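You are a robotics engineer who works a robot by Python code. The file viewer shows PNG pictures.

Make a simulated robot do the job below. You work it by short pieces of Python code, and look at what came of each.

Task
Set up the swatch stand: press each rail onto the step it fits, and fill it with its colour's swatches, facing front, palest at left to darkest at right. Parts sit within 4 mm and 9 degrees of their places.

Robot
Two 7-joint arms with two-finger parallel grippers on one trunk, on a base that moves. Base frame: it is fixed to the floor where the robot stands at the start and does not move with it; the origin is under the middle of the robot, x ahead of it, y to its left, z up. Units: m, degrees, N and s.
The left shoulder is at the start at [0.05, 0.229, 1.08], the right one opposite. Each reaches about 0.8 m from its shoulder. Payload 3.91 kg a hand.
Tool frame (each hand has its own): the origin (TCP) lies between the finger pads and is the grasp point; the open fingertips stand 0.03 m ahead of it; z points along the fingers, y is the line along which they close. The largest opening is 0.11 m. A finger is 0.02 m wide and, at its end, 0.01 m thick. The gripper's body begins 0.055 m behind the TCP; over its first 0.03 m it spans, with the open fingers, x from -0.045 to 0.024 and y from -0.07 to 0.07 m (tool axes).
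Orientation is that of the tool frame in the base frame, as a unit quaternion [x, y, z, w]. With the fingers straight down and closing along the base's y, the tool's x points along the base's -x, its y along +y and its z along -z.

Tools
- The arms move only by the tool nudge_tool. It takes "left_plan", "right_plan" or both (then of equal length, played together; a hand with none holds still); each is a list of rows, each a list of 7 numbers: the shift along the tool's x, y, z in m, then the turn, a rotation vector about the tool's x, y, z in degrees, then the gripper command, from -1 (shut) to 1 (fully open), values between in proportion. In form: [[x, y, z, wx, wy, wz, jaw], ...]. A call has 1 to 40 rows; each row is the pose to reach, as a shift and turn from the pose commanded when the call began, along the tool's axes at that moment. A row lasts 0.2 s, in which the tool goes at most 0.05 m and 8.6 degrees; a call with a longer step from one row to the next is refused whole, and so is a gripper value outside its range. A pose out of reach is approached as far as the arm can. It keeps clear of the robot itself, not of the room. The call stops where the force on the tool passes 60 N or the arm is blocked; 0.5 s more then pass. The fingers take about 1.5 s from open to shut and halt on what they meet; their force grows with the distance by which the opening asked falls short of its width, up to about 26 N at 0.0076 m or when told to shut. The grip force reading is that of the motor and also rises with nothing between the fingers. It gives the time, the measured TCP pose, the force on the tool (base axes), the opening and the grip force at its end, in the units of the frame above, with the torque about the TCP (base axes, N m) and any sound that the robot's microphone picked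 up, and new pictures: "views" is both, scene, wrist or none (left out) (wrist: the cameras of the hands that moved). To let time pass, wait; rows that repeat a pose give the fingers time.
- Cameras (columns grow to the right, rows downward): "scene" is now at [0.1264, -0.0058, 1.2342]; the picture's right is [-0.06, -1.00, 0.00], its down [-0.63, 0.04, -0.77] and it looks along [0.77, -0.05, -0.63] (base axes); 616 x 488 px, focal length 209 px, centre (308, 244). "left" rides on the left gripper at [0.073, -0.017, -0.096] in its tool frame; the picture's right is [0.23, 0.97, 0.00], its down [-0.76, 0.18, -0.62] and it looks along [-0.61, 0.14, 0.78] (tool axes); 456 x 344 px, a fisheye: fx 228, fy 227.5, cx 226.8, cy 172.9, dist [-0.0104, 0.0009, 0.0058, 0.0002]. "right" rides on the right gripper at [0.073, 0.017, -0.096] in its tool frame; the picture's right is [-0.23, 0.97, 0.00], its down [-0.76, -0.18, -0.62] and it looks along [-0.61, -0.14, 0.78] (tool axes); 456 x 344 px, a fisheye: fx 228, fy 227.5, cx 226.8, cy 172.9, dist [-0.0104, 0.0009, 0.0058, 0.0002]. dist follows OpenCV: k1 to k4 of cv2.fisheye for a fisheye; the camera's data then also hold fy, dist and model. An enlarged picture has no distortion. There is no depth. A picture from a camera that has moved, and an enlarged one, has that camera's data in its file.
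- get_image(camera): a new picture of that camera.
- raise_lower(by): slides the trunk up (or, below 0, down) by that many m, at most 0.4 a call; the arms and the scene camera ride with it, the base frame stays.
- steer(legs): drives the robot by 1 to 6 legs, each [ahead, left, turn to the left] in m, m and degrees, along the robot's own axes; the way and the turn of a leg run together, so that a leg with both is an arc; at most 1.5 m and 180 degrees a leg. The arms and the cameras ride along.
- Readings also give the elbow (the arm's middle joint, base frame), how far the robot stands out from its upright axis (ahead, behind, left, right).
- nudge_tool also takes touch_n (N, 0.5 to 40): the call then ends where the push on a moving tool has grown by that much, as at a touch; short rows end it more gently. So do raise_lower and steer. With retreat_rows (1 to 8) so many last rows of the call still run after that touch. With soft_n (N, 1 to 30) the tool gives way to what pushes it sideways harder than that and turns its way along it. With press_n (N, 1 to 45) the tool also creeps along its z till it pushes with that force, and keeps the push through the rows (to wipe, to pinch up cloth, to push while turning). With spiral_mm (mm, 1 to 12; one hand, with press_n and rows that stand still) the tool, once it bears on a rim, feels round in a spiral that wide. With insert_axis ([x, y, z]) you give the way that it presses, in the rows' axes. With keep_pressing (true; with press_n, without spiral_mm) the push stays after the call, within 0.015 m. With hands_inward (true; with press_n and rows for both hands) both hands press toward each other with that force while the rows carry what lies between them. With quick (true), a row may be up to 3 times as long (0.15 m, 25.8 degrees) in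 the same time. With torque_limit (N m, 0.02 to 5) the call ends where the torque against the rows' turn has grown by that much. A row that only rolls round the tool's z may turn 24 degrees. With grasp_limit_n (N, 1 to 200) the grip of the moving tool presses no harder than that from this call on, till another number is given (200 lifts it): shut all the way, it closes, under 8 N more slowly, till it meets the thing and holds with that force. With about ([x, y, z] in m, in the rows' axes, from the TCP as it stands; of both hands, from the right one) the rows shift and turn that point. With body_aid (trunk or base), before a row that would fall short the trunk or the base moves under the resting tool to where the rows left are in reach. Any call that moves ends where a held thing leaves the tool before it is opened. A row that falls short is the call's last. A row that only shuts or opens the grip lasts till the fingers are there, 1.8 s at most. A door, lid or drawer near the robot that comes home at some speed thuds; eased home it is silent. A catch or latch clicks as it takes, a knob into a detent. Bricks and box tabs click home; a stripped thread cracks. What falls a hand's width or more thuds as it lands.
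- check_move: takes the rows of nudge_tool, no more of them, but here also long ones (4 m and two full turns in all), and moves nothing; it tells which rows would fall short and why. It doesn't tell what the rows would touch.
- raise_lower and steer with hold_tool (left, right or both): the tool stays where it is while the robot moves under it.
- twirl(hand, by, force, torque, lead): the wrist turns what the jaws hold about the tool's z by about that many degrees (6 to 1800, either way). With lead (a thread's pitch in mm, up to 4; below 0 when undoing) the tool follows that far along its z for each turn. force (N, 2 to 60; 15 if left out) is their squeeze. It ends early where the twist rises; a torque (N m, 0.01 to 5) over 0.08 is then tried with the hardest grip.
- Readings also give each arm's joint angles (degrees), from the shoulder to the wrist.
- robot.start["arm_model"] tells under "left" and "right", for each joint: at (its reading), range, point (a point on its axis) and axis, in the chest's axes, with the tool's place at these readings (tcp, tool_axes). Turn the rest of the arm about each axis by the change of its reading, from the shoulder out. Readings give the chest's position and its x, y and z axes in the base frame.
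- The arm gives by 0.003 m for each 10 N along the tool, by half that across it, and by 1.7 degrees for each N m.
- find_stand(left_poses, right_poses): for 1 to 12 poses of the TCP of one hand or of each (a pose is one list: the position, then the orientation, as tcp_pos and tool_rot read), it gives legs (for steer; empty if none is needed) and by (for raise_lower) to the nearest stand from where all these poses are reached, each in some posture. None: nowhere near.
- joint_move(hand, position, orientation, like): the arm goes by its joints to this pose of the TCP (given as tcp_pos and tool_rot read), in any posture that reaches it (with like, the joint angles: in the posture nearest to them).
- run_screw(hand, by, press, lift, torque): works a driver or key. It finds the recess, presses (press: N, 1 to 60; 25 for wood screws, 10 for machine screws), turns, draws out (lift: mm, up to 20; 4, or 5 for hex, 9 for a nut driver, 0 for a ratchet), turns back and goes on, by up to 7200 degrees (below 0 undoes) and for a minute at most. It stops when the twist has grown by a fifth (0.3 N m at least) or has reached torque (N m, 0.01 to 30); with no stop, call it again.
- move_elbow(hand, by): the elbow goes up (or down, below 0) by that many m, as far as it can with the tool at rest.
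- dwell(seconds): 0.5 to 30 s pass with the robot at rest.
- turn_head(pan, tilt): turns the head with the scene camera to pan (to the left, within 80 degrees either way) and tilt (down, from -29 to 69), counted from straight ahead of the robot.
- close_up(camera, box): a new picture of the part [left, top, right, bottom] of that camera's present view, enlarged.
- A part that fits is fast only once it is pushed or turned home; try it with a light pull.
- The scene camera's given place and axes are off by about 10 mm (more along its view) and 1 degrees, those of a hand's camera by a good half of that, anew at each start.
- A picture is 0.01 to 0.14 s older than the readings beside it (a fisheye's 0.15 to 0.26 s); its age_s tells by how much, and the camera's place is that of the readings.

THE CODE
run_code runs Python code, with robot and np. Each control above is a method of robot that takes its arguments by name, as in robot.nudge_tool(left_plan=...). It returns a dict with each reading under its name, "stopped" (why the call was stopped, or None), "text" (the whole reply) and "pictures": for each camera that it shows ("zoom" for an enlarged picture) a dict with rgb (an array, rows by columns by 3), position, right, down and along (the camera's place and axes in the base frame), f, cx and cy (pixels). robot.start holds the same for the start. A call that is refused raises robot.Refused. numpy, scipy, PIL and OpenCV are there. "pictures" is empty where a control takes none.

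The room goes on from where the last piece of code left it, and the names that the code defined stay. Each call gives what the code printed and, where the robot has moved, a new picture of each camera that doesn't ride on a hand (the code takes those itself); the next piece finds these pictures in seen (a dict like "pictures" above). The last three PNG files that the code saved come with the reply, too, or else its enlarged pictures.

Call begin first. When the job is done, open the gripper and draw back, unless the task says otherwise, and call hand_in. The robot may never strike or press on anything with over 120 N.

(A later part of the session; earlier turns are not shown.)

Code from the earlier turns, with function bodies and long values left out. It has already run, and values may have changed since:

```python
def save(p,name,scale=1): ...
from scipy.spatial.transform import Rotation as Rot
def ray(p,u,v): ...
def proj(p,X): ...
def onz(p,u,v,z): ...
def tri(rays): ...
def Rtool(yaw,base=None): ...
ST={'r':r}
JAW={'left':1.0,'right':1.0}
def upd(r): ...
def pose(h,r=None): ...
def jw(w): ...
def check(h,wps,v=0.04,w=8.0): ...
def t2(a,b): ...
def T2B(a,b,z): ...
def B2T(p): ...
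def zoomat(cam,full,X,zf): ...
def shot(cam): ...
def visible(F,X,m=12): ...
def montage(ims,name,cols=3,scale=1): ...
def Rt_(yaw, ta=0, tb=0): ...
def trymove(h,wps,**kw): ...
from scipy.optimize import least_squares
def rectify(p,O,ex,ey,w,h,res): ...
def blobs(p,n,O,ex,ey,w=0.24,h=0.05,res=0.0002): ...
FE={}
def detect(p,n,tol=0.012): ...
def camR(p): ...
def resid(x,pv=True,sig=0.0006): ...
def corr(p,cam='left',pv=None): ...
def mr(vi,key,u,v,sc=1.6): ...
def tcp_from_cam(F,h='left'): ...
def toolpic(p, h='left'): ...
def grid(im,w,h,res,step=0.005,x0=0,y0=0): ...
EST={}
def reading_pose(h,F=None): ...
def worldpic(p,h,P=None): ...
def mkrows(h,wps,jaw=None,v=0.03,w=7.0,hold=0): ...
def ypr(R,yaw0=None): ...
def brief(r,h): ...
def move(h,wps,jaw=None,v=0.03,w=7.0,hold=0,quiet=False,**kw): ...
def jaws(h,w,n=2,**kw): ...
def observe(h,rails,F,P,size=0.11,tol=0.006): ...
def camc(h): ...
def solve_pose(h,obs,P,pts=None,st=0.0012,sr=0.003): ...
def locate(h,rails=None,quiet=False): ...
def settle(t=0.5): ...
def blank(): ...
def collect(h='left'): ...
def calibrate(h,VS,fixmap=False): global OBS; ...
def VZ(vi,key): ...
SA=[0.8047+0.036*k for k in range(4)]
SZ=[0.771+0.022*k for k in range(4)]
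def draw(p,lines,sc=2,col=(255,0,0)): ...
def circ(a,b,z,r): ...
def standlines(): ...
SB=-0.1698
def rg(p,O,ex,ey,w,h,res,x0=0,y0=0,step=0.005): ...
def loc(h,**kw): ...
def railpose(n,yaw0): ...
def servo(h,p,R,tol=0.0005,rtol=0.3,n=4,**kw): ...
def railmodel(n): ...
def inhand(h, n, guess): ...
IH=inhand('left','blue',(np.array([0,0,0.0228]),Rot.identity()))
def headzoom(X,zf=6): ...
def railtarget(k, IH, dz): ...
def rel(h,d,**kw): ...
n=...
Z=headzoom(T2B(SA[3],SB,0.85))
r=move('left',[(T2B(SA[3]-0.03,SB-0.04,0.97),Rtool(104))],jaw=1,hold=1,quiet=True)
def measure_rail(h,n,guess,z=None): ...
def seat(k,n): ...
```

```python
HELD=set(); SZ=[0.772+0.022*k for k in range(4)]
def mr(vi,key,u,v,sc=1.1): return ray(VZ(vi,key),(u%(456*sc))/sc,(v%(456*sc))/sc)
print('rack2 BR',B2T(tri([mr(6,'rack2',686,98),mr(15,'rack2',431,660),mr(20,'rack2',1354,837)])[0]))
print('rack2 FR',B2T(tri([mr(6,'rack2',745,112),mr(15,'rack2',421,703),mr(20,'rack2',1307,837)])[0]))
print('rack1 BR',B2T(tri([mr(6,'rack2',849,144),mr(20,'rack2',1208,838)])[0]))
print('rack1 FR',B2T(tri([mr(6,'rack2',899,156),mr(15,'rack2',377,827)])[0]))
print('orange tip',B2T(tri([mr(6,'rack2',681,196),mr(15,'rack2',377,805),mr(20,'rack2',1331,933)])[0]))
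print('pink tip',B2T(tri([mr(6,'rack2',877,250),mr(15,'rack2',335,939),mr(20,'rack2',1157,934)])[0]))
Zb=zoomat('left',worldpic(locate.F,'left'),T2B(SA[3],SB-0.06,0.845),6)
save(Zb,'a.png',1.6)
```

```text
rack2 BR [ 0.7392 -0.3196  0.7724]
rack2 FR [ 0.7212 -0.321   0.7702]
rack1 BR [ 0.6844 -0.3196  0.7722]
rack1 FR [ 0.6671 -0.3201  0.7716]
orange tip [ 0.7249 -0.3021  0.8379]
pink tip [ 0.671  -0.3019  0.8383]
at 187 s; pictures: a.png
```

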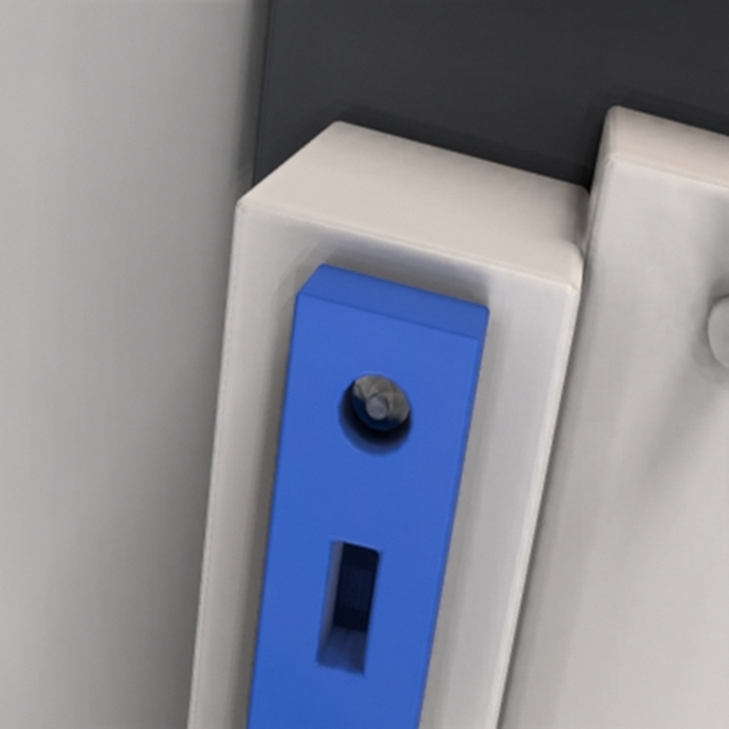

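```python
c,y=railpose('blue',104)
move('left',[(c+[0,0,0.06],Rtool(104))],jaw=jw(0.026),hold=3,quiet=True); loc('left')
servo('left',c+[0,0,0.023],Rtool(104),tol=0.0007,rtol=0.6,n=3)
r=jaws('left',0.0); r=settle(); brief(r,'left'); loc('left')
for i in range(5):
    r=upd(robot.nudge_tool(left_plan=[[0,0,-0.0005,0,0,0,-1]]+[[0,0,-0.001,0,0,0,-1]]*4)); brief(r,'left'); print(B2T(np.array(r['left_mean force'])))
    if r['left_mean force'][2]<-5.5: break
npull=i+1
loc('left',rails=['green','orange','pink']); inhand('left','blue',IH); blank()
```

```text
loc [ 0.9133 -0.1704  0.915 ] [103.98  -0.02   0.16] n 27 rms 0.3 sd mm [0.04 0.07 0.09] vs read [ 0.   1.  -0.2] vs est [ 0.5 -0.7 -0.9]
loc [ 0.9135 -0.1709  0.8796] [104.    -0.03  -0.35] n 26 rms 0.54 sd mm [0.03 0.05 0.07] vs read [ 0.1  0.4 -0.4] vs est [ 0.7 -1.3  0.8]
loc [ 0.9125 -0.169   0.8797] [104.    -0.01   0.17] n 26 rms 0.56 sd mm [0.03 0.05 0.06] vs read [-0.6  0.1  0.3] vs est [-0.2  0.7  0.9]
loc [ 0.9125 -0.1691  0.8788] [104.    -0.01   0.14] n 26 rms 0.51 sd mm [0.03 0.04 0.07] vs read [-0.8 -0.2 -0.7] vs est [-0.2  0.5 -0. ]
left t 193.3 | read [ 0.9134 -0.1687  0.8794] [103.97  -0.05   0.25] F [ 0.9  0.3 -0.2] T [ 0.01 -0.04  0.01] open 0.0175 grip 26.0 | stop: None
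left t 193.8 | read [ 0.9134 -0.1687  0.8794] [103.97  -0.05   0.25] F [ 0.8 -0.1  1.2] T [ 0.01 -0.    0.  ] open 0.0175 grip 26.1 | stop: None
loc [ 0.9128 -0.1692  0.8789] [103.98   0.01   0.16] n 19 rms 0.19 sd mm [0.04 0.05 0.12] vs read [-0.7 -0.3 -0.6] vs est [ 0.2 -0.   0.1]
left t 195.4 | read [ 0.9135 -0.1687  0.8794] [103.97  -0.05   0.25] F [0.5 2.7 1.7] T [-0.   -0.01 -0.04] open 0.0175 grip 25.9 | stop: None
[-0.0572  2.2507  0.34  ]
left t 196.5 | read [ 0.9135 -0.1687  0.8794] [103.97  -0.05   0.25] F [-0.3 -0.4 -3.3] T [ 0.02 -0.01  0.  ] open 0.0175 grip 26.3 | stop: None
[-0.0757  0.8124 -2.49  ]
left t 197.6 | read [ 0.9135 -0.1687  0.8794] [103.97  -0.05   0.25] F [-1.1  0.4 -4.7] T [ 0.02 -0.   -0.01] open 0.0175 grip 25.7 | stop: None
[-0.5774  0.2883 -4.54  ]
left t 198.7 | read [ 0.9135 -0.1687  0.8794] [103.97  -0.05   0.25] F [-1.1  0.4 -4.9] T [0.04 0.03 0.  ] open 0.0175 grip 25.3 | stop: None
[-1.1546  0.1642 -5.23  ]
left t 199.9 | read [ 0.9119 -0.1692  0.8829] [103.97  -0.05   0.25] F [-0.5  0.8 -0.3] T [ 0.04 -0.01  0.  ] open 0.0175 grip 25.8 | stop: None
   >> heard: pop
[-0.058  -0.2741 -0.36  ]
loc [ 0.9122 -0.1694  0.8824] [104.     0.06   0.24] n 16 rms 0.13 sd mm [0.12 0.22 0.52] vs read [ 0.2 -0.3 -0.1] vs est [-0.5 -0.2  3.4]
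inhand blue [0, 1, 3] t mm [ 0.5849  0.0337 22.8649] rot [ 0.0002 -0.1928  0.0514] rms 0.0258561936044323 sd [0.573  0.6085 0.128 ] [0.1051 0.0853 0.2948]
at 200 s; pictures: scene, z.png
```

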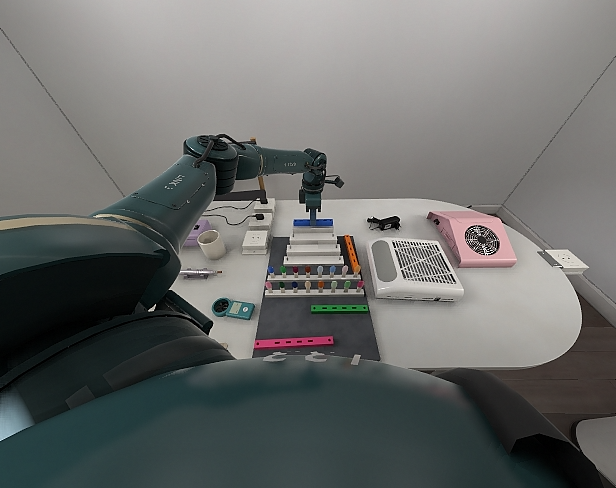

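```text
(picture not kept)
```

```python
SOUNDS=[]
def upd(r):
    if 'left_tcp_pos' in r: ST['r']=r
    for l in r['text'].split('\n'):
        if l.lower().startswith('heard'): print('   ** t',r['time_s'],l); SOUNDS.append((r['time_s'],l))
    return r
def brief(r,h):
    p,R=pose(h,r); F=r.get(h+'_mean force',r[h+'_force'])
    print(h,'t',r['time_s'],'| read',B2T(p),np.round(ypr(R),2),'F',np.round(B2T(np.array(F)),1),'T',np.round(B2T(np.array(r[h+'_wrist_torque'])),2),'open',r[h+'_opening'],'grip',r[h+'_grip_force'],'| stop:',r['stopped'])
npush=0
for i in range(14):
    r=upd(robot.nudge_tool(left_plan=[[0,0,0.0005,0,0,0,-1]]+[[0,0,0.001,0,0,0,-1]]*4)); brief(r,'left'); npush+=1
    if r['left_mean force'][2]>15: break
blank()
```

```text
left t 201.4 | read [ 0.9123 -0.1704  0.8804] [103.97  -0.05   0.25] F [ 0.3  0.1 -0.5] T [0.01 0.01 0.02] open 0.0175 grip 26.1 | stop: None
left t 202.5 | read [ 0.9137 -0.1694  0.8803] [103.97  -0.05   0.25] F [-0.3 -0.3 -0.4] T [0.02 0.01 0.01] open 0.0175 grip 25.9 | stop: None
left t 203.6 | read [ 0.9142 -0.1708  0.8801] [103.97  -0.05   0.25] F [ 0.1  0.2 -0.6] T [-0.01 -0.02 -0.02] open 0.0175 grip 25.9 | stop: None
left t 204.7 | read [ 0.9125 -0.1706  0.8784] [103.97  -0.05   0.25] F [ 0.1  0.1 -0.4] T [ 0.02 -0.01  0.03] open 0.0175 grip 25.9 | stop: None
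left t 205.8 | read [ 0.9125 -0.1706  0.8784] [103.97   0.11   0.23] F [0.6 0.1 2.3] T [0.02 0.01 0.01] open 0.0175 grip 26.0 | stop: None
left t 206.9 | read [ 0.9125 -0.1706  0.8784] [103.97  -0.05   0.25] F [-0.4  0.3  4.3] T [-0.    0.04  0.02] open 0.0175 grip 26.3 | stop: None
left t 208.0 | read [ 0.9128 -0.1706  0.8784] [103.97  -0.05   0.25] F [-2.1  1.4  6.2] T [0.03 0.04 0.02] open 0.0175 grip 26.0 | stop: None
left t 209.1 | read [ 0.9129 -0.1706  0.8784] [103.97  -0.05   0.25] F [-2.4  1.4  8.2] T [0.06 0.08 0.  ] open 0.0175 grip 26.2 | stop: None
left t 210.2 | read [ 0.9128 -0.1706  0.8784] [103.97   0.11   0.23] F [-0.5 -0.5  9.1] T [0.13 0.09 0.  ] open 0.0175 grip 25.9 | stop: None
left t 211.3 | read [ 0.9129 -0.1706  0.8784] [103.97   0.11   0.23] F [-0.7  1.4 11. ] T [0.07 0.07 0.  ] open 0.0175 grip 26.5 | stop: None
left t 212.4 | read [ 0.9129 -0.1706  0.8784] [103.97   0.11   0.23] F [-0.4  0.3 12.7] T [ 0.13  0.09 -0.03] open 0.0175 grip 25.9 | stop: None
left t 213.5 | read [ 0.9129 -0.1706  0.8784] [103.97   0.11   0.23] F [-1.3  2.1 14.5] T [ 0.11  0.11 -0.01] open 0.0175 grip 26.0 | stop: None
left t 214.6 | read [ 0.9129 -0.1706  0.8784] [103.97   0.11   0.23] F [-1.6  2.2 16.1] T [ 0.12  0.14 -0.03] open 0.0175 grip 25.6 | stop: None
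at 215 s; pictures: scene, z.png
```

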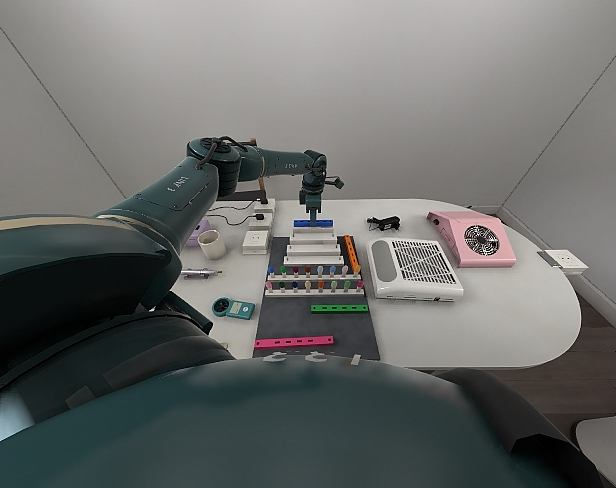

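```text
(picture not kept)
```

```python
def zstep(h,dz,n=4,jaw=None):
    j=JAW[h] if jaw is None else jaw; k=max(1,int(np.ceil(abs(dz)/0.001)))
    return upd(robot.nudge_tool(**{h+'_plan':[[0,0,dz*(i+1)/k,0,0,0,j] for i in range(k)]+[[0,0,dz,0,0,0,j]]*n}))
r=zstep('left',-0.008); brief(r,'left')
for i in range(7):
    r=zstep('left',-0.0006); brief(r,'left')
    if r['left_mean force'][2]<-2.8: break
blank()
```

```text
left t 217.1 | read [ 0.9131 -0.1706  0.8783] [103.97   0.11   0.23] F [0.2 0.4 2.9] T [-0.03  0.01 -0.03] open 0.0175 grip 26.5 | stop: None
left t 218.2 | read [ 0.9131 -0.1706  0.8783] [103.97   0.11   0.23] F [-0.1  0.3  3.2] T [ 0.04  0.01 -0.02] open 0.0175 grip 26.3 | stop: None
left t 219.3 | read [ 0.9131 -0.1706  0.8783] [103.97  -0.05   0.25] F [0.2 0.1 0.4] T [-0.01  0.01 -0.02] open 0.0175 grip 25.8 | stop: None
left t 220.4 | read [ 0.9131 -0.1706  0.8783] [103.97  -0.05   0.25] F [0.1 0.  0.3] T [-0.01 -0.01  0.01] open 0.0175 grip 26.3 | stop: None
left t 221.5 | read [ 0.9142 -0.1695  0.8788] [103.97  -0.05   0.25] F [ 0.1 -0.2 -0.4] T [-0.    0.02 -0.01] open 0.0175 grip 25.8 | stop: None
left t 222.6 | read [ 0.9141 -0.1695  0.8788] [103.97  -0.05   0.25] F [ 0.1  0.1 -0.8] T [-0.   -0.01  0.  ] open 0.0175 grip 26.1 | stop: None
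left t 223.7 | read [ 0.9124 -0.1706  0.881 ] [103.97  -0.05   0.25] F [ 0.3 -0.  -1. ] T [-0.01  0.02  0.  ] open 0.0175 grip 26.0 | stop: None
left t 224.8 | read [ 0.9125 -0.1703  0.8818] [103.97  -0.05   0.25] F [ 0.   0.1 -0.5] T [-0.01 -0.01  0.  ] open 0.0175 grip 26.5 | stop: None
at 225 s; pictures: scene, z.png
```

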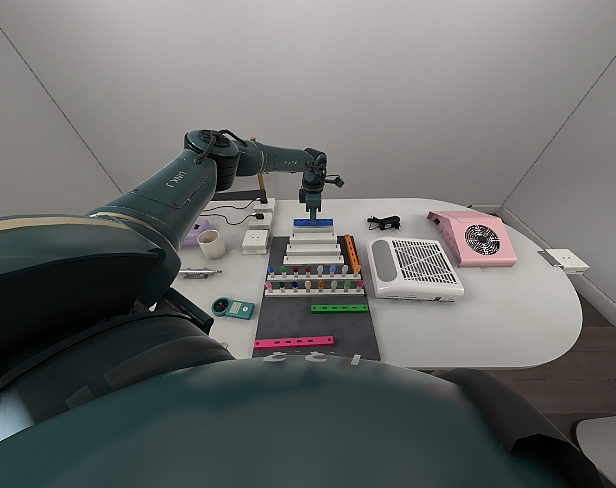

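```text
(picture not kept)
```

```python
r=zstep('left',-0.006); brief(r,'left')
r=zstep('left',0.007); brief(r,'left')
for i in range(22):
    r=zstep('left',0.001); brief(r,'left')
    if r['left_mean force'][2]>24 or 'heard' in r['text']: break
blank()
```

```text
left t 226.9 | read [ 0.9128 -0.1686  0.8878] [103.97  -0.05   0.25] F [ 0.1  0.  -0.5] T [ 0.    0.01 -0.05] open 0.0175 grip 26.0 | stop: None
left t 229.2 | read [ 0.912  -0.1682  0.8817] [103.97  -0.05   0.25] F [-0.2  0.  -0.5] T [-0.03  0.06  0.  ] open 0.0175 grip 25.7 | stop: None
left t 230.3 | read [ 0.9138 -0.1696  0.8795] [103.97  -0.05   0.25] F [-0.3  0.2 -0.4] T [-0.02  0.   -0.02] open 0.0175 grip 25.8 | stop: None
   ** t 231.4 heard: snap
left t 231.4 | read [ 0.9134 -0.1695  0.879 ] [103.97  -0.05   0.25] F [-1.   0.1  0.3] T [-0.02  0.08  0.  ] open 0.0175 grip 26.0 | stop: None
at 231 s; pictures: scene, z.png
```

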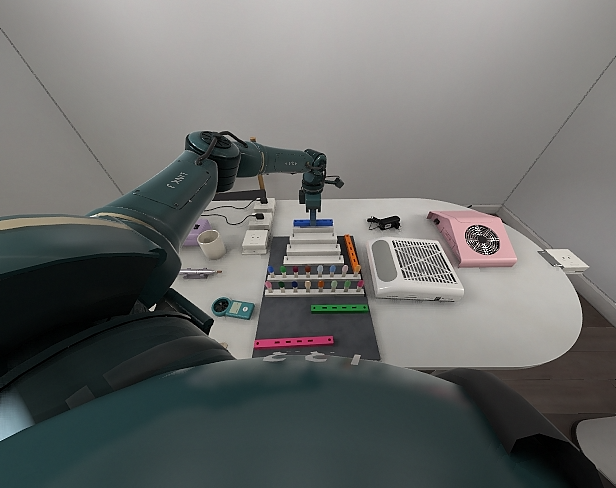

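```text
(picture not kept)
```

```python
r=zstep('left',0.005); brief(r,'left')
r=zstep('left',-0.004); brief(r,'left')
for i in range(7):
    r=zstep('left',-0.0005); 
    if r['left_mean force'][2]<-2.2: break
brief(r,'left')
r=zstep('left',0.001); brief(r,'left'); EST['left']=pose('left')
jaws('left',0.026,quiet=True); rel('left',(0,0,0.03),v=0.01,quiet=True)
move('left',[(T2B(SA[3]-0.03,SB-0.04,0.97),Rtool(104))],hold=1,quiet=True)
HELD={'blue'}; loc('left'); measure_rail('left','blue',seat(3,'blue')); HELD=set()
c,y=railpose('green',104); print(y)
move('left',[(T2B(0.62,-0.24,0.95),Rtool(y)),(c+[0,0,0.08],None)],hold=1,quiet=True); loc('left')
move('left',[(c+[0,0,0.045],Rtool(y))],v=0.015,hold=1,quiet=True); loc('left'); save(locate.F,'a.png',1.5)
```

```text
left t 233.3 | read [ 0.9134 -0.1695  0.879 ] [103.97   0.11   0.23] F [-2.   1.3  8.6] T [ 0.03  0.09 -0.05] open 0.0175 grip 25.5 | stop: None
left t 235.0 | read [ 0.9134 -0.1695  0.879 ] [103.97   0.11   0.23] F [-0.6  0.4  2.4] T [-0.03 -0.01 -0.01] open 0.0175 grip 26.3 | stop: None
left t 240.5 | read [ 0.9135 -0.1696  0.879 ] [103.97  -0.05   0.25] F [-0.2  2.7 -3.1] T [ 0.   -0.07 -0.01] open 0.0175 grip 25.6 | stop: None
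left t 241.6 | read [ 0.9135 -0.1697  0.879 ] [103.97  -0.05   0.25] F [-0.1  3.3 -1.9] T [0.   0.02 0.01] open 0.0175 grip 25.6 | stop: None
loc [ 0.8826 -0.2103  0.9708] [103.97   0.04  -0.2 ] n 22 rms 0.14 sd mm [0.21 0.28 0.42] vs read [-0.2  0.2  0.3] vs est [-0.1 -0.5  0.8]
blue 2 ends [ 0.9131 -0.1088  0.8558] [ 0.9126 -0.2308  0.8558] centre [ 0.9128 -0.1698  0.8558] rms 0.006776449008659624
104.07296099111392
loc [ 0.6196 -0.2394  0.8551] [104.01   0.05  -0.19] n 10 rms 0.22 sd mm [0.14 0.16 0.17] vs read [-0.2  0.6  0.4] vs est [-0.5  0.6 -1.2]
loc [ 0.6197 -0.2399  0.8222] [104.     0.09   0.45] n 9 rms 0.48 sd mm [0.08 0.13 0.14] vs read [-0.4 -0.3 -0.6] vs est [-0.3  0.1  0.9]
at 250 s; pictures: scene, a.png
```

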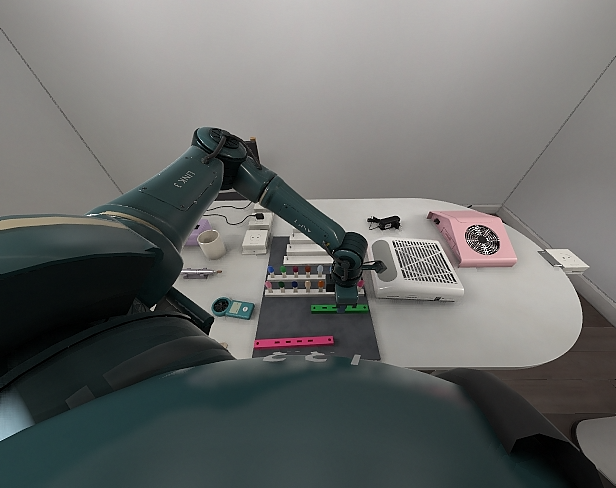

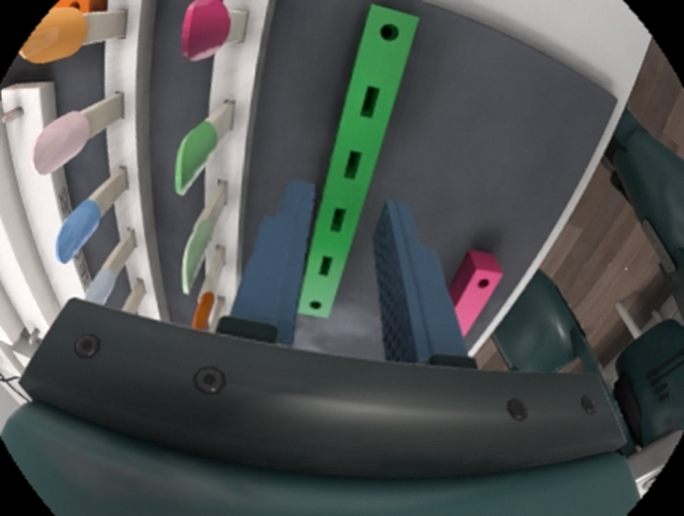

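```python
def pick_rail(n,yaw0,g=0.0055):
    global HELD
    c,y=railpose(n,yaw0)
    servo('left',c+[0,0,0.030-g],Rtool(y),tol=0.0006,rtol=0.6,n=4,rails=[n])
    r=jaws('left',0.0); p,R=EST['left']
    t=R.inv().apply(c-p); HELD={n}
    r=move('left',[(p+[0,0,0.012],R)],v=0.004,hold=2); settle()
    return inhand('left',n,(np.array([t[0],0,t[2]]),Rot.from_rotvec([0,(R.inv()*Rtool(y)).as_rotvec()[1],0])))
IH=pick_rail('green',104)
p,R=EST['left']
move('left',[([p[0],p[1],0.93],R)],v=0.02,quiet=True)
move('left',[(T2B(SA[2],SB,0.93),Rtool(104))],v=0.02,hold=1,quiet=True)
loc('left'); IH=inhand('left','green',IH)
p,R=railtarget(2,IH,0.018); print(B2T(p))
move('left',[(p+[0,0,0.01],R)],v=0.01,hold=1,quiet=True); loc('left')
servo('left',p,R,tol=0.0007,rtol=0.5,n=3)
Z=headzoom(T2B(SA[2],SB,0.84)); 
Zw=zoomat('left',worldpic(locate.F,'left'),T2B(SA[2],SB-0.05,0.84),2.5)
montage([Z,Zw],'a.png',cols=2,scale=1.3)
```

```text
loc [ 0.6201 -0.2399  0.8009] [103.99   0.02  -0.02] n 6 rms 0.93 sd mm [0.09 0.11 0.13] vs read [-0.9  0.  -0.3] vs est [-0.   0.1  0.1]
left t 252.3 | read [ 0.6211 -0.2401  0.8016] [104.38   0.07  -0.09] F [-0.4 -0.1 -0. ] T [-0.06  0.    0.  ] open 0.0175 grip 26.1 | stop: None
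left t 253.6 | read [ 0.6204 -0.24    0.8127] [104.38   0.07  -0.09] F [ 0.2  0.1 -0.5] T [-0.    0.02 -0.02] open 0.0175 grip 25.6 | stop: None
inhand green [0, 3, 2, 1, 2, 3] t mm [ 0.0153 -0.0976 24.9248] rot [0.     0.2561 0.0965] rms 0.4505240967735869 sd [0.573  0.3588 0.0873] [0.069  0.0537 0.1607]
loc [ 0.8761 -0.1687  0.9289] [104.45  -0.06  -0.15] n 20 rms 0.32 sd mm [0.06 0.11 0.15] vs read [ 0.6  0.8 -1. ] vs est [-0.6  1.1 -1.1]
inhand green [0, 3, 1, 2, 3] t mm [-0.0246 -0.0452 24.9799] rot [-0.0001 -0.0779  0.0558] rms 0.6937786409485319 sd [0.573  0.4521 0.1065] [0.0713 0.0639 0.1738]
[ 0.8767 -0.1698  0.877 ]
loc [ 0.8771 -0.168   0.8862] [104.    -0.05  -0.15] n 19 rms 0.37 sd mm [0.04 0.06 0.11] vs read [-0.4  0.6 -0.7] vs est [ 0.4  1.8 -0.8]
loc [ 0.8773 -0.1699  0.8773] [104.    -0.04  -0.18] n 18 rms 0.46 sd mm [0.03 0.06 0.11] vs read [ 0.4  0.2 -0.3] vs est [ 0.6 -0.1  0.3]
at 263 s; pictures: scene, a.png
```

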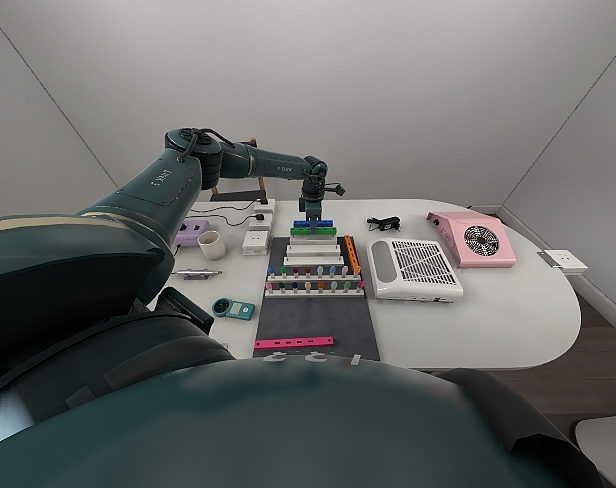

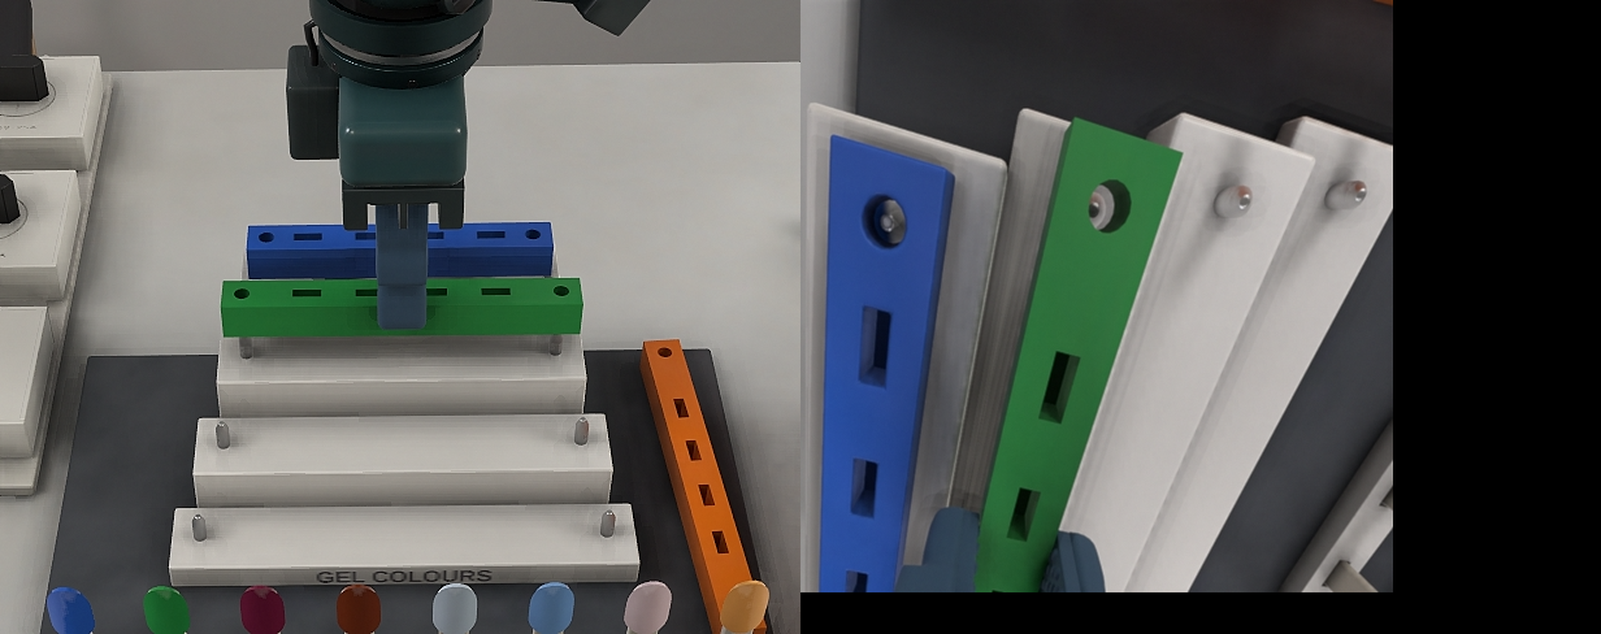

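```python
def lower_rail(k,IH):
    p,R=railtarget(k,IH,0.018); p[2]=SZ[k+1]+0.030+0.0005
    r=move('left',[(p,EST['left'][1])],v=0.001,hold=3,touch_n=4); loc('left')
    return r
r=lower_rail(2,IH)
Z=headzoom(T2B(SA[2],SB,0.84)); 
Zw=zoomat('left',worldpic(locate.F,'left'),T2B(SA[2],SB-0.05,0.84),2.5)
montage([Z,Zw],'a.png',cols=2,scale=1.3)
```

```text
left t 265.3 | read [ 0.8762 -0.1704  0.8688] [103.97  -0.02  -0.16] F [-0.2  0.  -0.4] T [0.   0.   0.02] open 0.0175 grip 25.4 | stop: None
loc [ 0.8773 -0.1699  0.8687] [104.03  -0.09  -0.22] n 18 rms 0.49 sd mm [0.03 0.06 0.1 ] vs read [ 0.5  0.7 -0.8] vs est [ 0.7 -0.1  0.2]
at 266 s; pictures: scene, a.png
```

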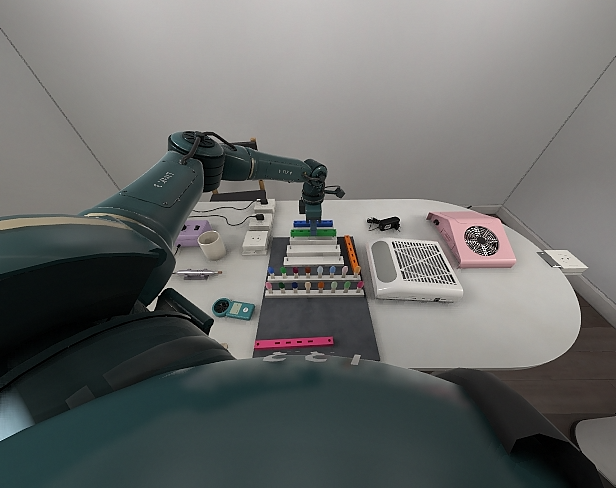

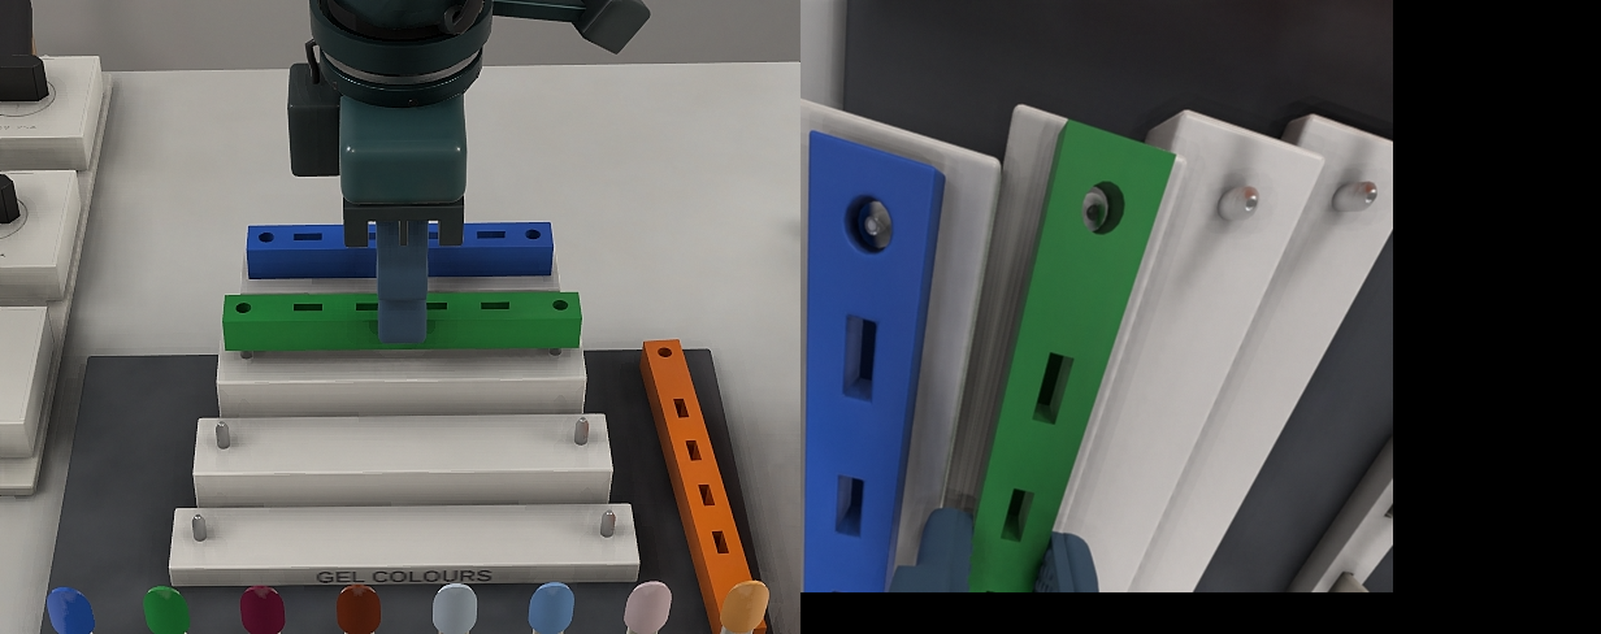

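```python
r=jaws('left',0.0212,n=3); r=settle(); brief(r,'left')
rel('left',(0,0,0.012),v=0.006,quiet=True); loc('left')
Z=headzoom(T2B(SA[2],SB,0.84)); 
Zw=zoomat('left',worldpic(locate.F,'left'),T2B(SA[2],SB-0.05,0.84),2.5)
montage([Z,Zw],'a.png',cols=2,scale=1.3)
o=measure_rail('left','green',seat(2,'green'))
```

```text
left t 266.6 | read [ 0.8763 -0.1704  0.8689] [103.97  -0.04  -0.32] F [-0.2 -0.4 -0.3] T [ 0.01  0.01 -0.01] open 0.0215 grip 0.1 | stop: None
left t 267.1 | read [ 0.8762 -0.1704  0.8688] [103.97  -0.04  -0.32] F [ 0.   0.4 -0.1] T [ 0.03 -0.04  0.  ] open 0.0215 grip 0.0 | stop: None
loc [ 0.8773 -0.1703  0.8806] [104.03  -0.05  -0.19] n 16 rms 0.52 sd mm [0.04 0.06 0.12] vs read [-0.  -0.4 -0.7] vs est [-0.  -0.4 -0.1]
green 8 ends [ 0.8775 -0.099   0.8339] [ 0.8773 -0.241   0.8334] centre [ 0.8774 -0.17    0.8337] rms 0.5029940209734943
at 268 s; pictures: scene, a.png
```

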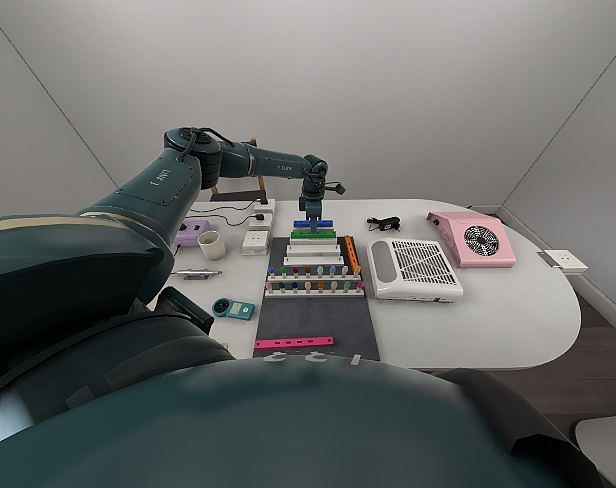

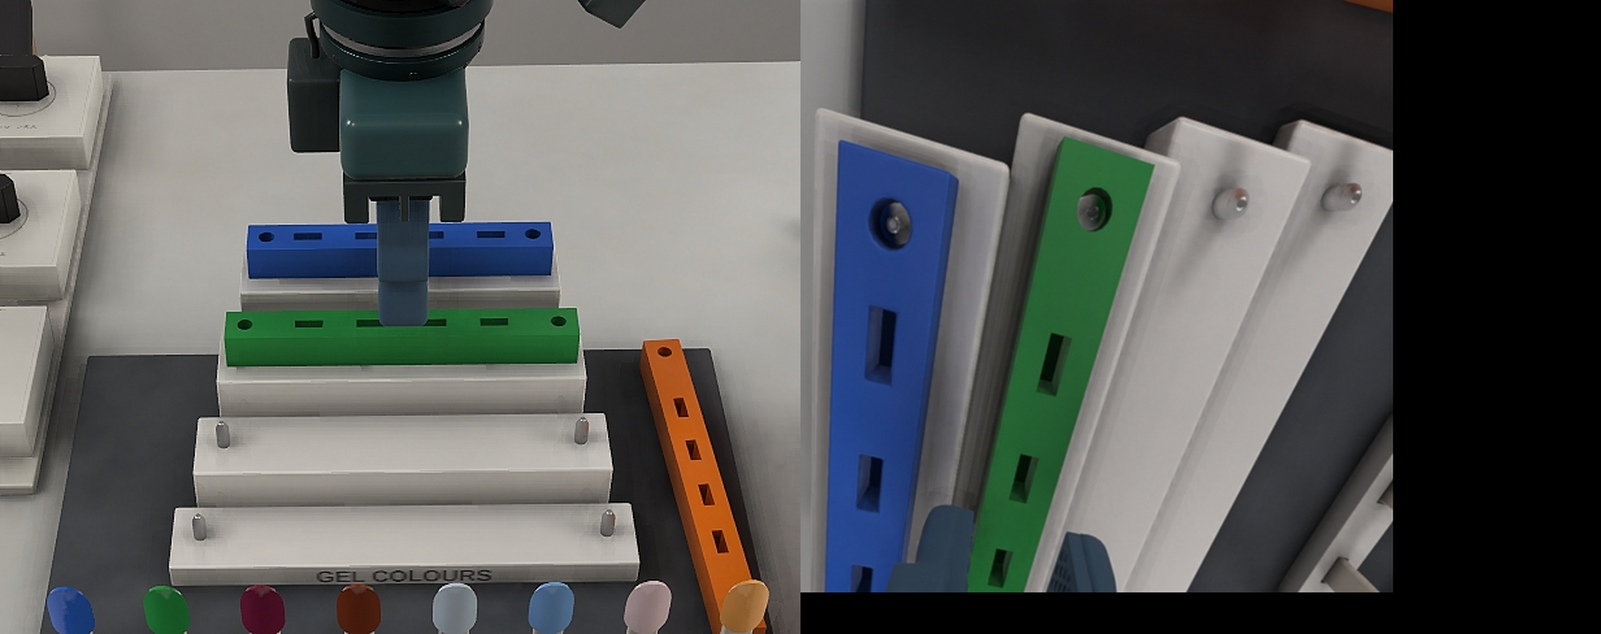

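```python
def press_rail(k,fmax=12):
    jaws('left',0.0,quiet=True)
    move('left',[(T2B(SA[k]-0.0005,SB,SZ[k]+0.018+0.030+0.003),Rtool(104))],v=0.004,hold=1,quiet=True,touch_n=6)
    n0=len(SOUNDS); tot=0
    for i in range(16):
        r=zstep('left',0.001,n=3); tot+=0.001; f=r['left_mean force'][2]; print(round(f,1),end=' ')
        if (f>fmax and len(SOUNDS)>n0) or f>22: break
    print(); brief(r,'left')
    r=zstep('left',-tot,n=1)
    rel('left',(0,0,0.03),v=0.01,quiet=True)
press_rail(2)
jaws('left',0.11,quiet=True) if False else None
move('left',[(T2B(0.85,-0.21,0.97),Rtool(104))],quiet=True); jaws('left',0.11,quiet=True)
HELD={'green','blue'}; loc('left'); o=measure_rail('left','green',seat(2,'green')); o=measure_rail('left','blue',seat(3,'blue')); HELD=set(); save(locate.F,'a.png',1.5)
```

```text
-0.3 0.3 0.7    ** t 274.2 heard: snap
4.2 5.8 7.3 9.4 12.3 
left t 277.8 | read [ 0.8761 -0.1702  0.8655] [103.97   0.05  -0.25] F [-1.6  2.9 12.4] T [ 0.14  0.08 -0.03] open 0.0001 grip 17.9 | stop: None
loc [ 0.8496 -0.2111  0.9694] [103.99  -0.01  -0.15] n 16 rms 0.13 sd mm [0.27 0.38 0.48] vs read [-0.6  0.2 -0.5] vs est [-0.4 -1.1 -0.6]
green 9 ends [ 0.8769 -0.099   0.8341] [ 0.8767 -0.241   0.8344] centre [ 0.8768 -0.17    0.8343] rms 0.1214027324104255
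blue 10 ends [ 0.913  -0.1089  0.8557] [ 0.9127 -0.2309  0.8557] centre [ 0.9128 -0.1699  0.8557] rms 0.12824163194420263
at 284 s; pictures: scene, a.png
```

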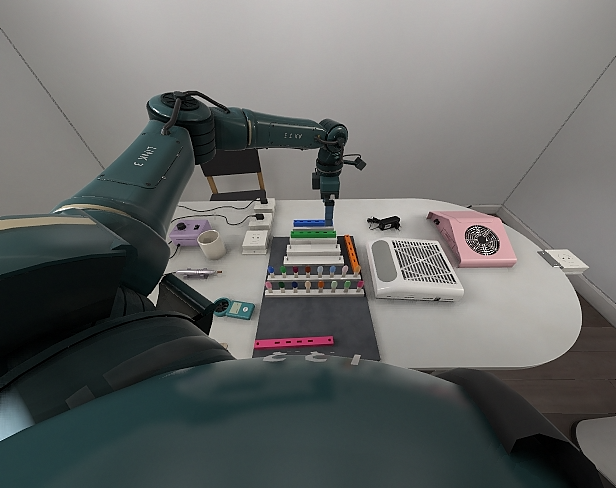

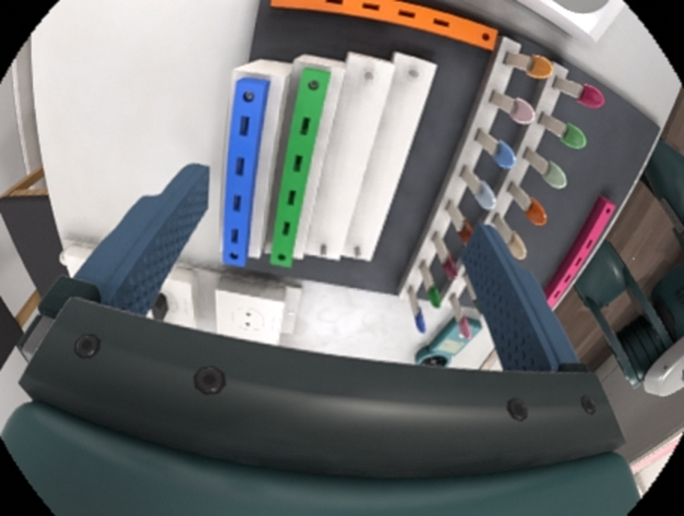

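```python
move('left',[(T2B(0.837,-0.307,0.95),Rtool(18))],jaw=jw(0.026),hold=1,quiet=True); loc('left')
A1=worldpic(locate.F,'left')
montage([A1,VZ(15,'F'),VZ(19,'F'),VZ(1,'F')],'a.png',cols=2,scale=1.6)
```

```text
loc [ 0.8363 -0.3074  0.9499] [17.67 -0.06  0.24] n 25 rms 0.23 sd mm [0.3  0.19 0.18] vs read [0.5 1.3 0.1] vs est [-0.7 -0.4 -0.1]
at 288 s; pictures: scene, a.png
```

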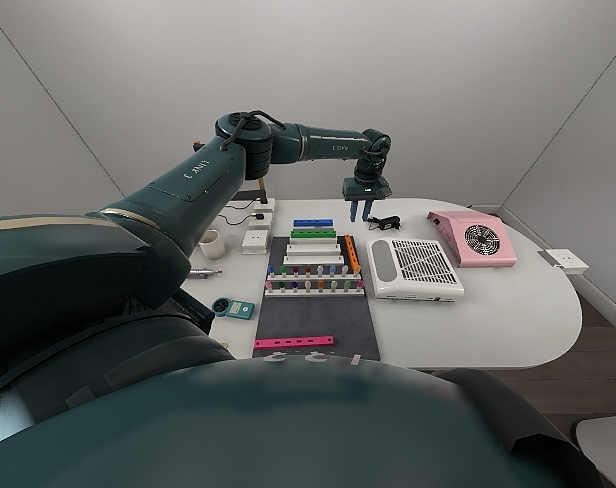

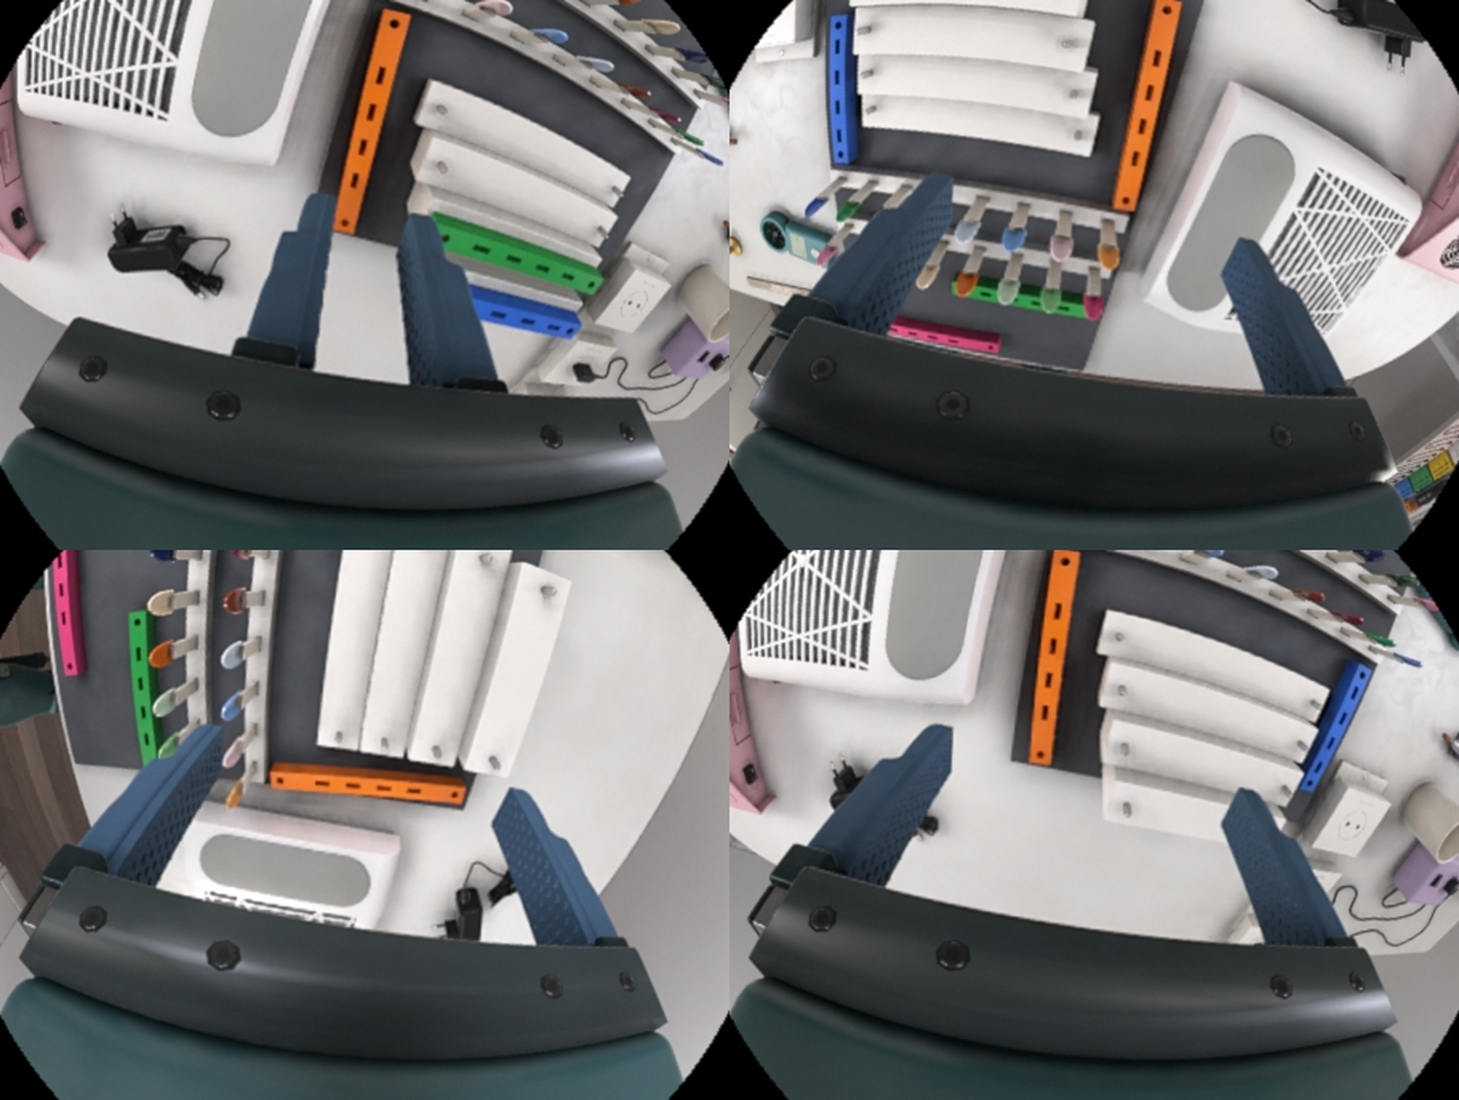

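```python
def fr(p,u,v): return ray(p,(u%729.6)/1.6,(v%550.4)/1.6)
X,e=tri([fr(A1,228,137),fr(VZ(15,'F'),1268,135),fr(VZ(19,'F'),370,885),fr(VZ(1,'F'),922,679)]); print('pad end',B2T(X),e)
X2,e=tri([fr(A1,168,120),fr(VZ(15,'F'),1323,167),fr(VZ(1,'F'),870,670)]); print('grille corner',B2T(X2),e)
if max(X[2],X2[2])<0.835:
    c,y=railpose('orange',14)
    move('left',[(c+[0,0,0.08],Rtool(y))],v=0.02,hold=1,quiet=True); loc('left')
    move('left',[(c+[0,0,0.04],Rtool(y))],v=0.005,hold=1,touch_n=6); loc('left'); save(locate.F,'a.png',1.5)
```

```text
pad end [ 0.8536 -0.3959  0.8105] [0.0016798108913152361, 0.002943916286386527, 0.0005436783694476609, 0.0011671045940638207]
grille corner [ 0.8478 -0.4401  0.82  ] [0.0013650465528668543, 0.003695503651728563, 0.0023664858105117447]
loc [ 0.8377 -0.3048  0.8567] [18.24 -0.16 -0.17] n 19 rms 0.29 sd mm [0.13 0.07 0.12] vs read [ 0.8 -0.1 -0.2] vs est [0.6 1.9 0.6]
left t 292.2 | read [ 0.8375 -0.307   0.8166] [17.61  0.58  0.06] F [ 0.5 -0.1  0.2] T [-0.05 -0.02  0.  ] open 0.0256 grip 0.0 | stop: None
loc [ 0.8376 -0.3072  0.8157] [17.78  0.54 -0.01] n 7 rms 0.43 sd mm [0.1  0.12 0.13] vs read [ 0.5  0.4 -0.5] vs est [ 0.5 -0.6 -0.4]
at 293 s; pictures: scene, a.png
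```

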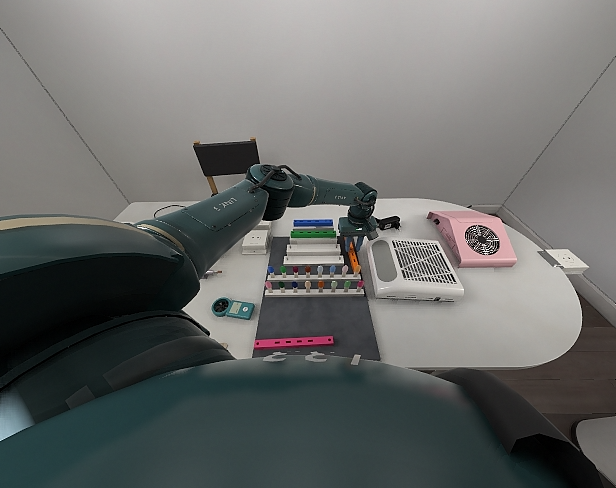

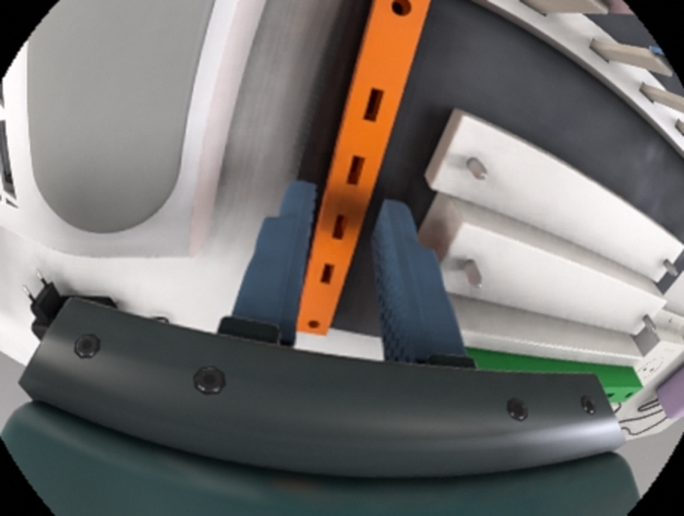

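```python
IH=pick_rail('orange',14)
p,R=EST['left']
move('left',[([p[0],p[1],0.93],R)],v=0.015,quiet=True)
move('left',[(T2B(SA[1],SB,0.93),Rtool(104))],v=0.02,w=6,hold=1,quiet=True)
loc('left'); IH=inhand('left','orange',IH)
p,R=railtarget(1,IH,0.018); print(B2T(p))
move('left',[(p+[0,0,0.03],R)],v=0.012,hold=1,quiet=True); loc('left')
move('left',[(p+[0,0,0.008],R)],v=0.006,hold=1,quiet=True); loc('left')
servo('left',p,R,tol=0.0007,rtol=0.4,n=4)
def look_rail(k):
    Z=headzoom(T2B(SA[k],SB,SZ[k]+0.02)); 
    Zw=zoomat('left',worldpic(locate.F,'left'),T2B(SA[k],SB-0.065,SZ[k]+0.025),2.5)
    montage([Z,Zw],'a.png',cols=2,scale=1.1)
look_rail(1)
```

```text
loc [ 0.8367 -0.3063  0.801 ] [17.74 -0.08 -0.16] n 4 rms 0.39 sd mm [0.07 0.09 0.11] vs read [-1.  -0.3  0.1] vs est [-0.5  0.3  0.4]
loc [ 0.8367 -0.3063  0.8   ] [18.26 -0.02  0.42] n 4 rms 0.3 sd mm [0.07 0.08 0.11] vs read [-0.1  0.1 -0. ] vs est [-0.4  0.4 -0.6]
loc [ 0.8367 -0.3073  0.8012] [17.75 -0.04 -0.13] n 4 rms 0.34 sd mm [0.08 0.09 0.11] vs read [ 0.1 -0.6 -0.4] vs est [-0.4 -0.7  0.7]
loc [ 0.8368 -0.3071  0.8   ] [17.79 -0.11 -0.1 ] n 4 rms 0.23 sd mm [0.08 0.08 0.11] vs read [-0.8  0.3 -0.4] vs est [-0.3 -0.5 -0.5]
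left t 297.7 | read [ 0.8379 -0.3062  0.7996] [17.72  0.1  -0.12] F [0.2 0.2 0.2] T [-0.01 -0.02  0.03] open 0.0176 grip 25.6 | stop: None
left t 298.8 | read [ 0.8371 -0.3069  0.8124] [17.72 -0.01 -0.11] F [ 0.   0.3 -0.3] T [ 0.01 -0.    0.  ] open 0.0176 grip 26.2 | stop: None
inhand orange [0, 1] t mm [ 0.646  -0.2119 24.2729] rot [ 0.0001 -0.0677  0.0736] rms 0.021861236505001724 sd [0.573  1.9801 0.3188] [0.1281 0.329  1.983 ]
loc [ 0.8419 -0.1689  0.9306] [103.93  -0.1    0.01] n 29 rms 0.3 sd mm [0.06 0.1  0.1 ] vs read [-0.7  0.2 -0.7] vs est [1.2 0.9 0.6]
inhand orange [0, 3, 1, 3] t mm [ 0.5886 -0.0425 24.2401] rot [ 0.0001  0.0529 -0.0186] rms 0.4238112681924606 sd [0.573  0.3052 0.0762] [0.0619 0.0595 0.1568]
[ 0.8407 -0.1692  0.8542]
loc [ 0.8398 -0.1687  0.8841] [103.93   0.29   0.12] n 28 rms 0.47 sd mm [0.04 0.05 0.07] vs read [-0.2 -0.1 -1.2] vs est [-0.9  0.6 -0.1]
loc [ 0.841  -0.1695  0.8616] [103.98  -0.21   0.11] n 27 rms 0.55 sd mm [0.03 0.03 0.05] vs read [-0.5  0.   0.1] vs est [ 0.3 -0.2 -0.6]
loc [ 0.8402 -0.1693  0.8546] [103.99  -0.2    0.05] n 24 rms 0.61 sd mm [0.03 0.03 0.05] vs read [ 0.3  0.2 -0.1] vs est [-0.4 -0.1  0.4]
at 310 s; pictures: scene, a.png
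```

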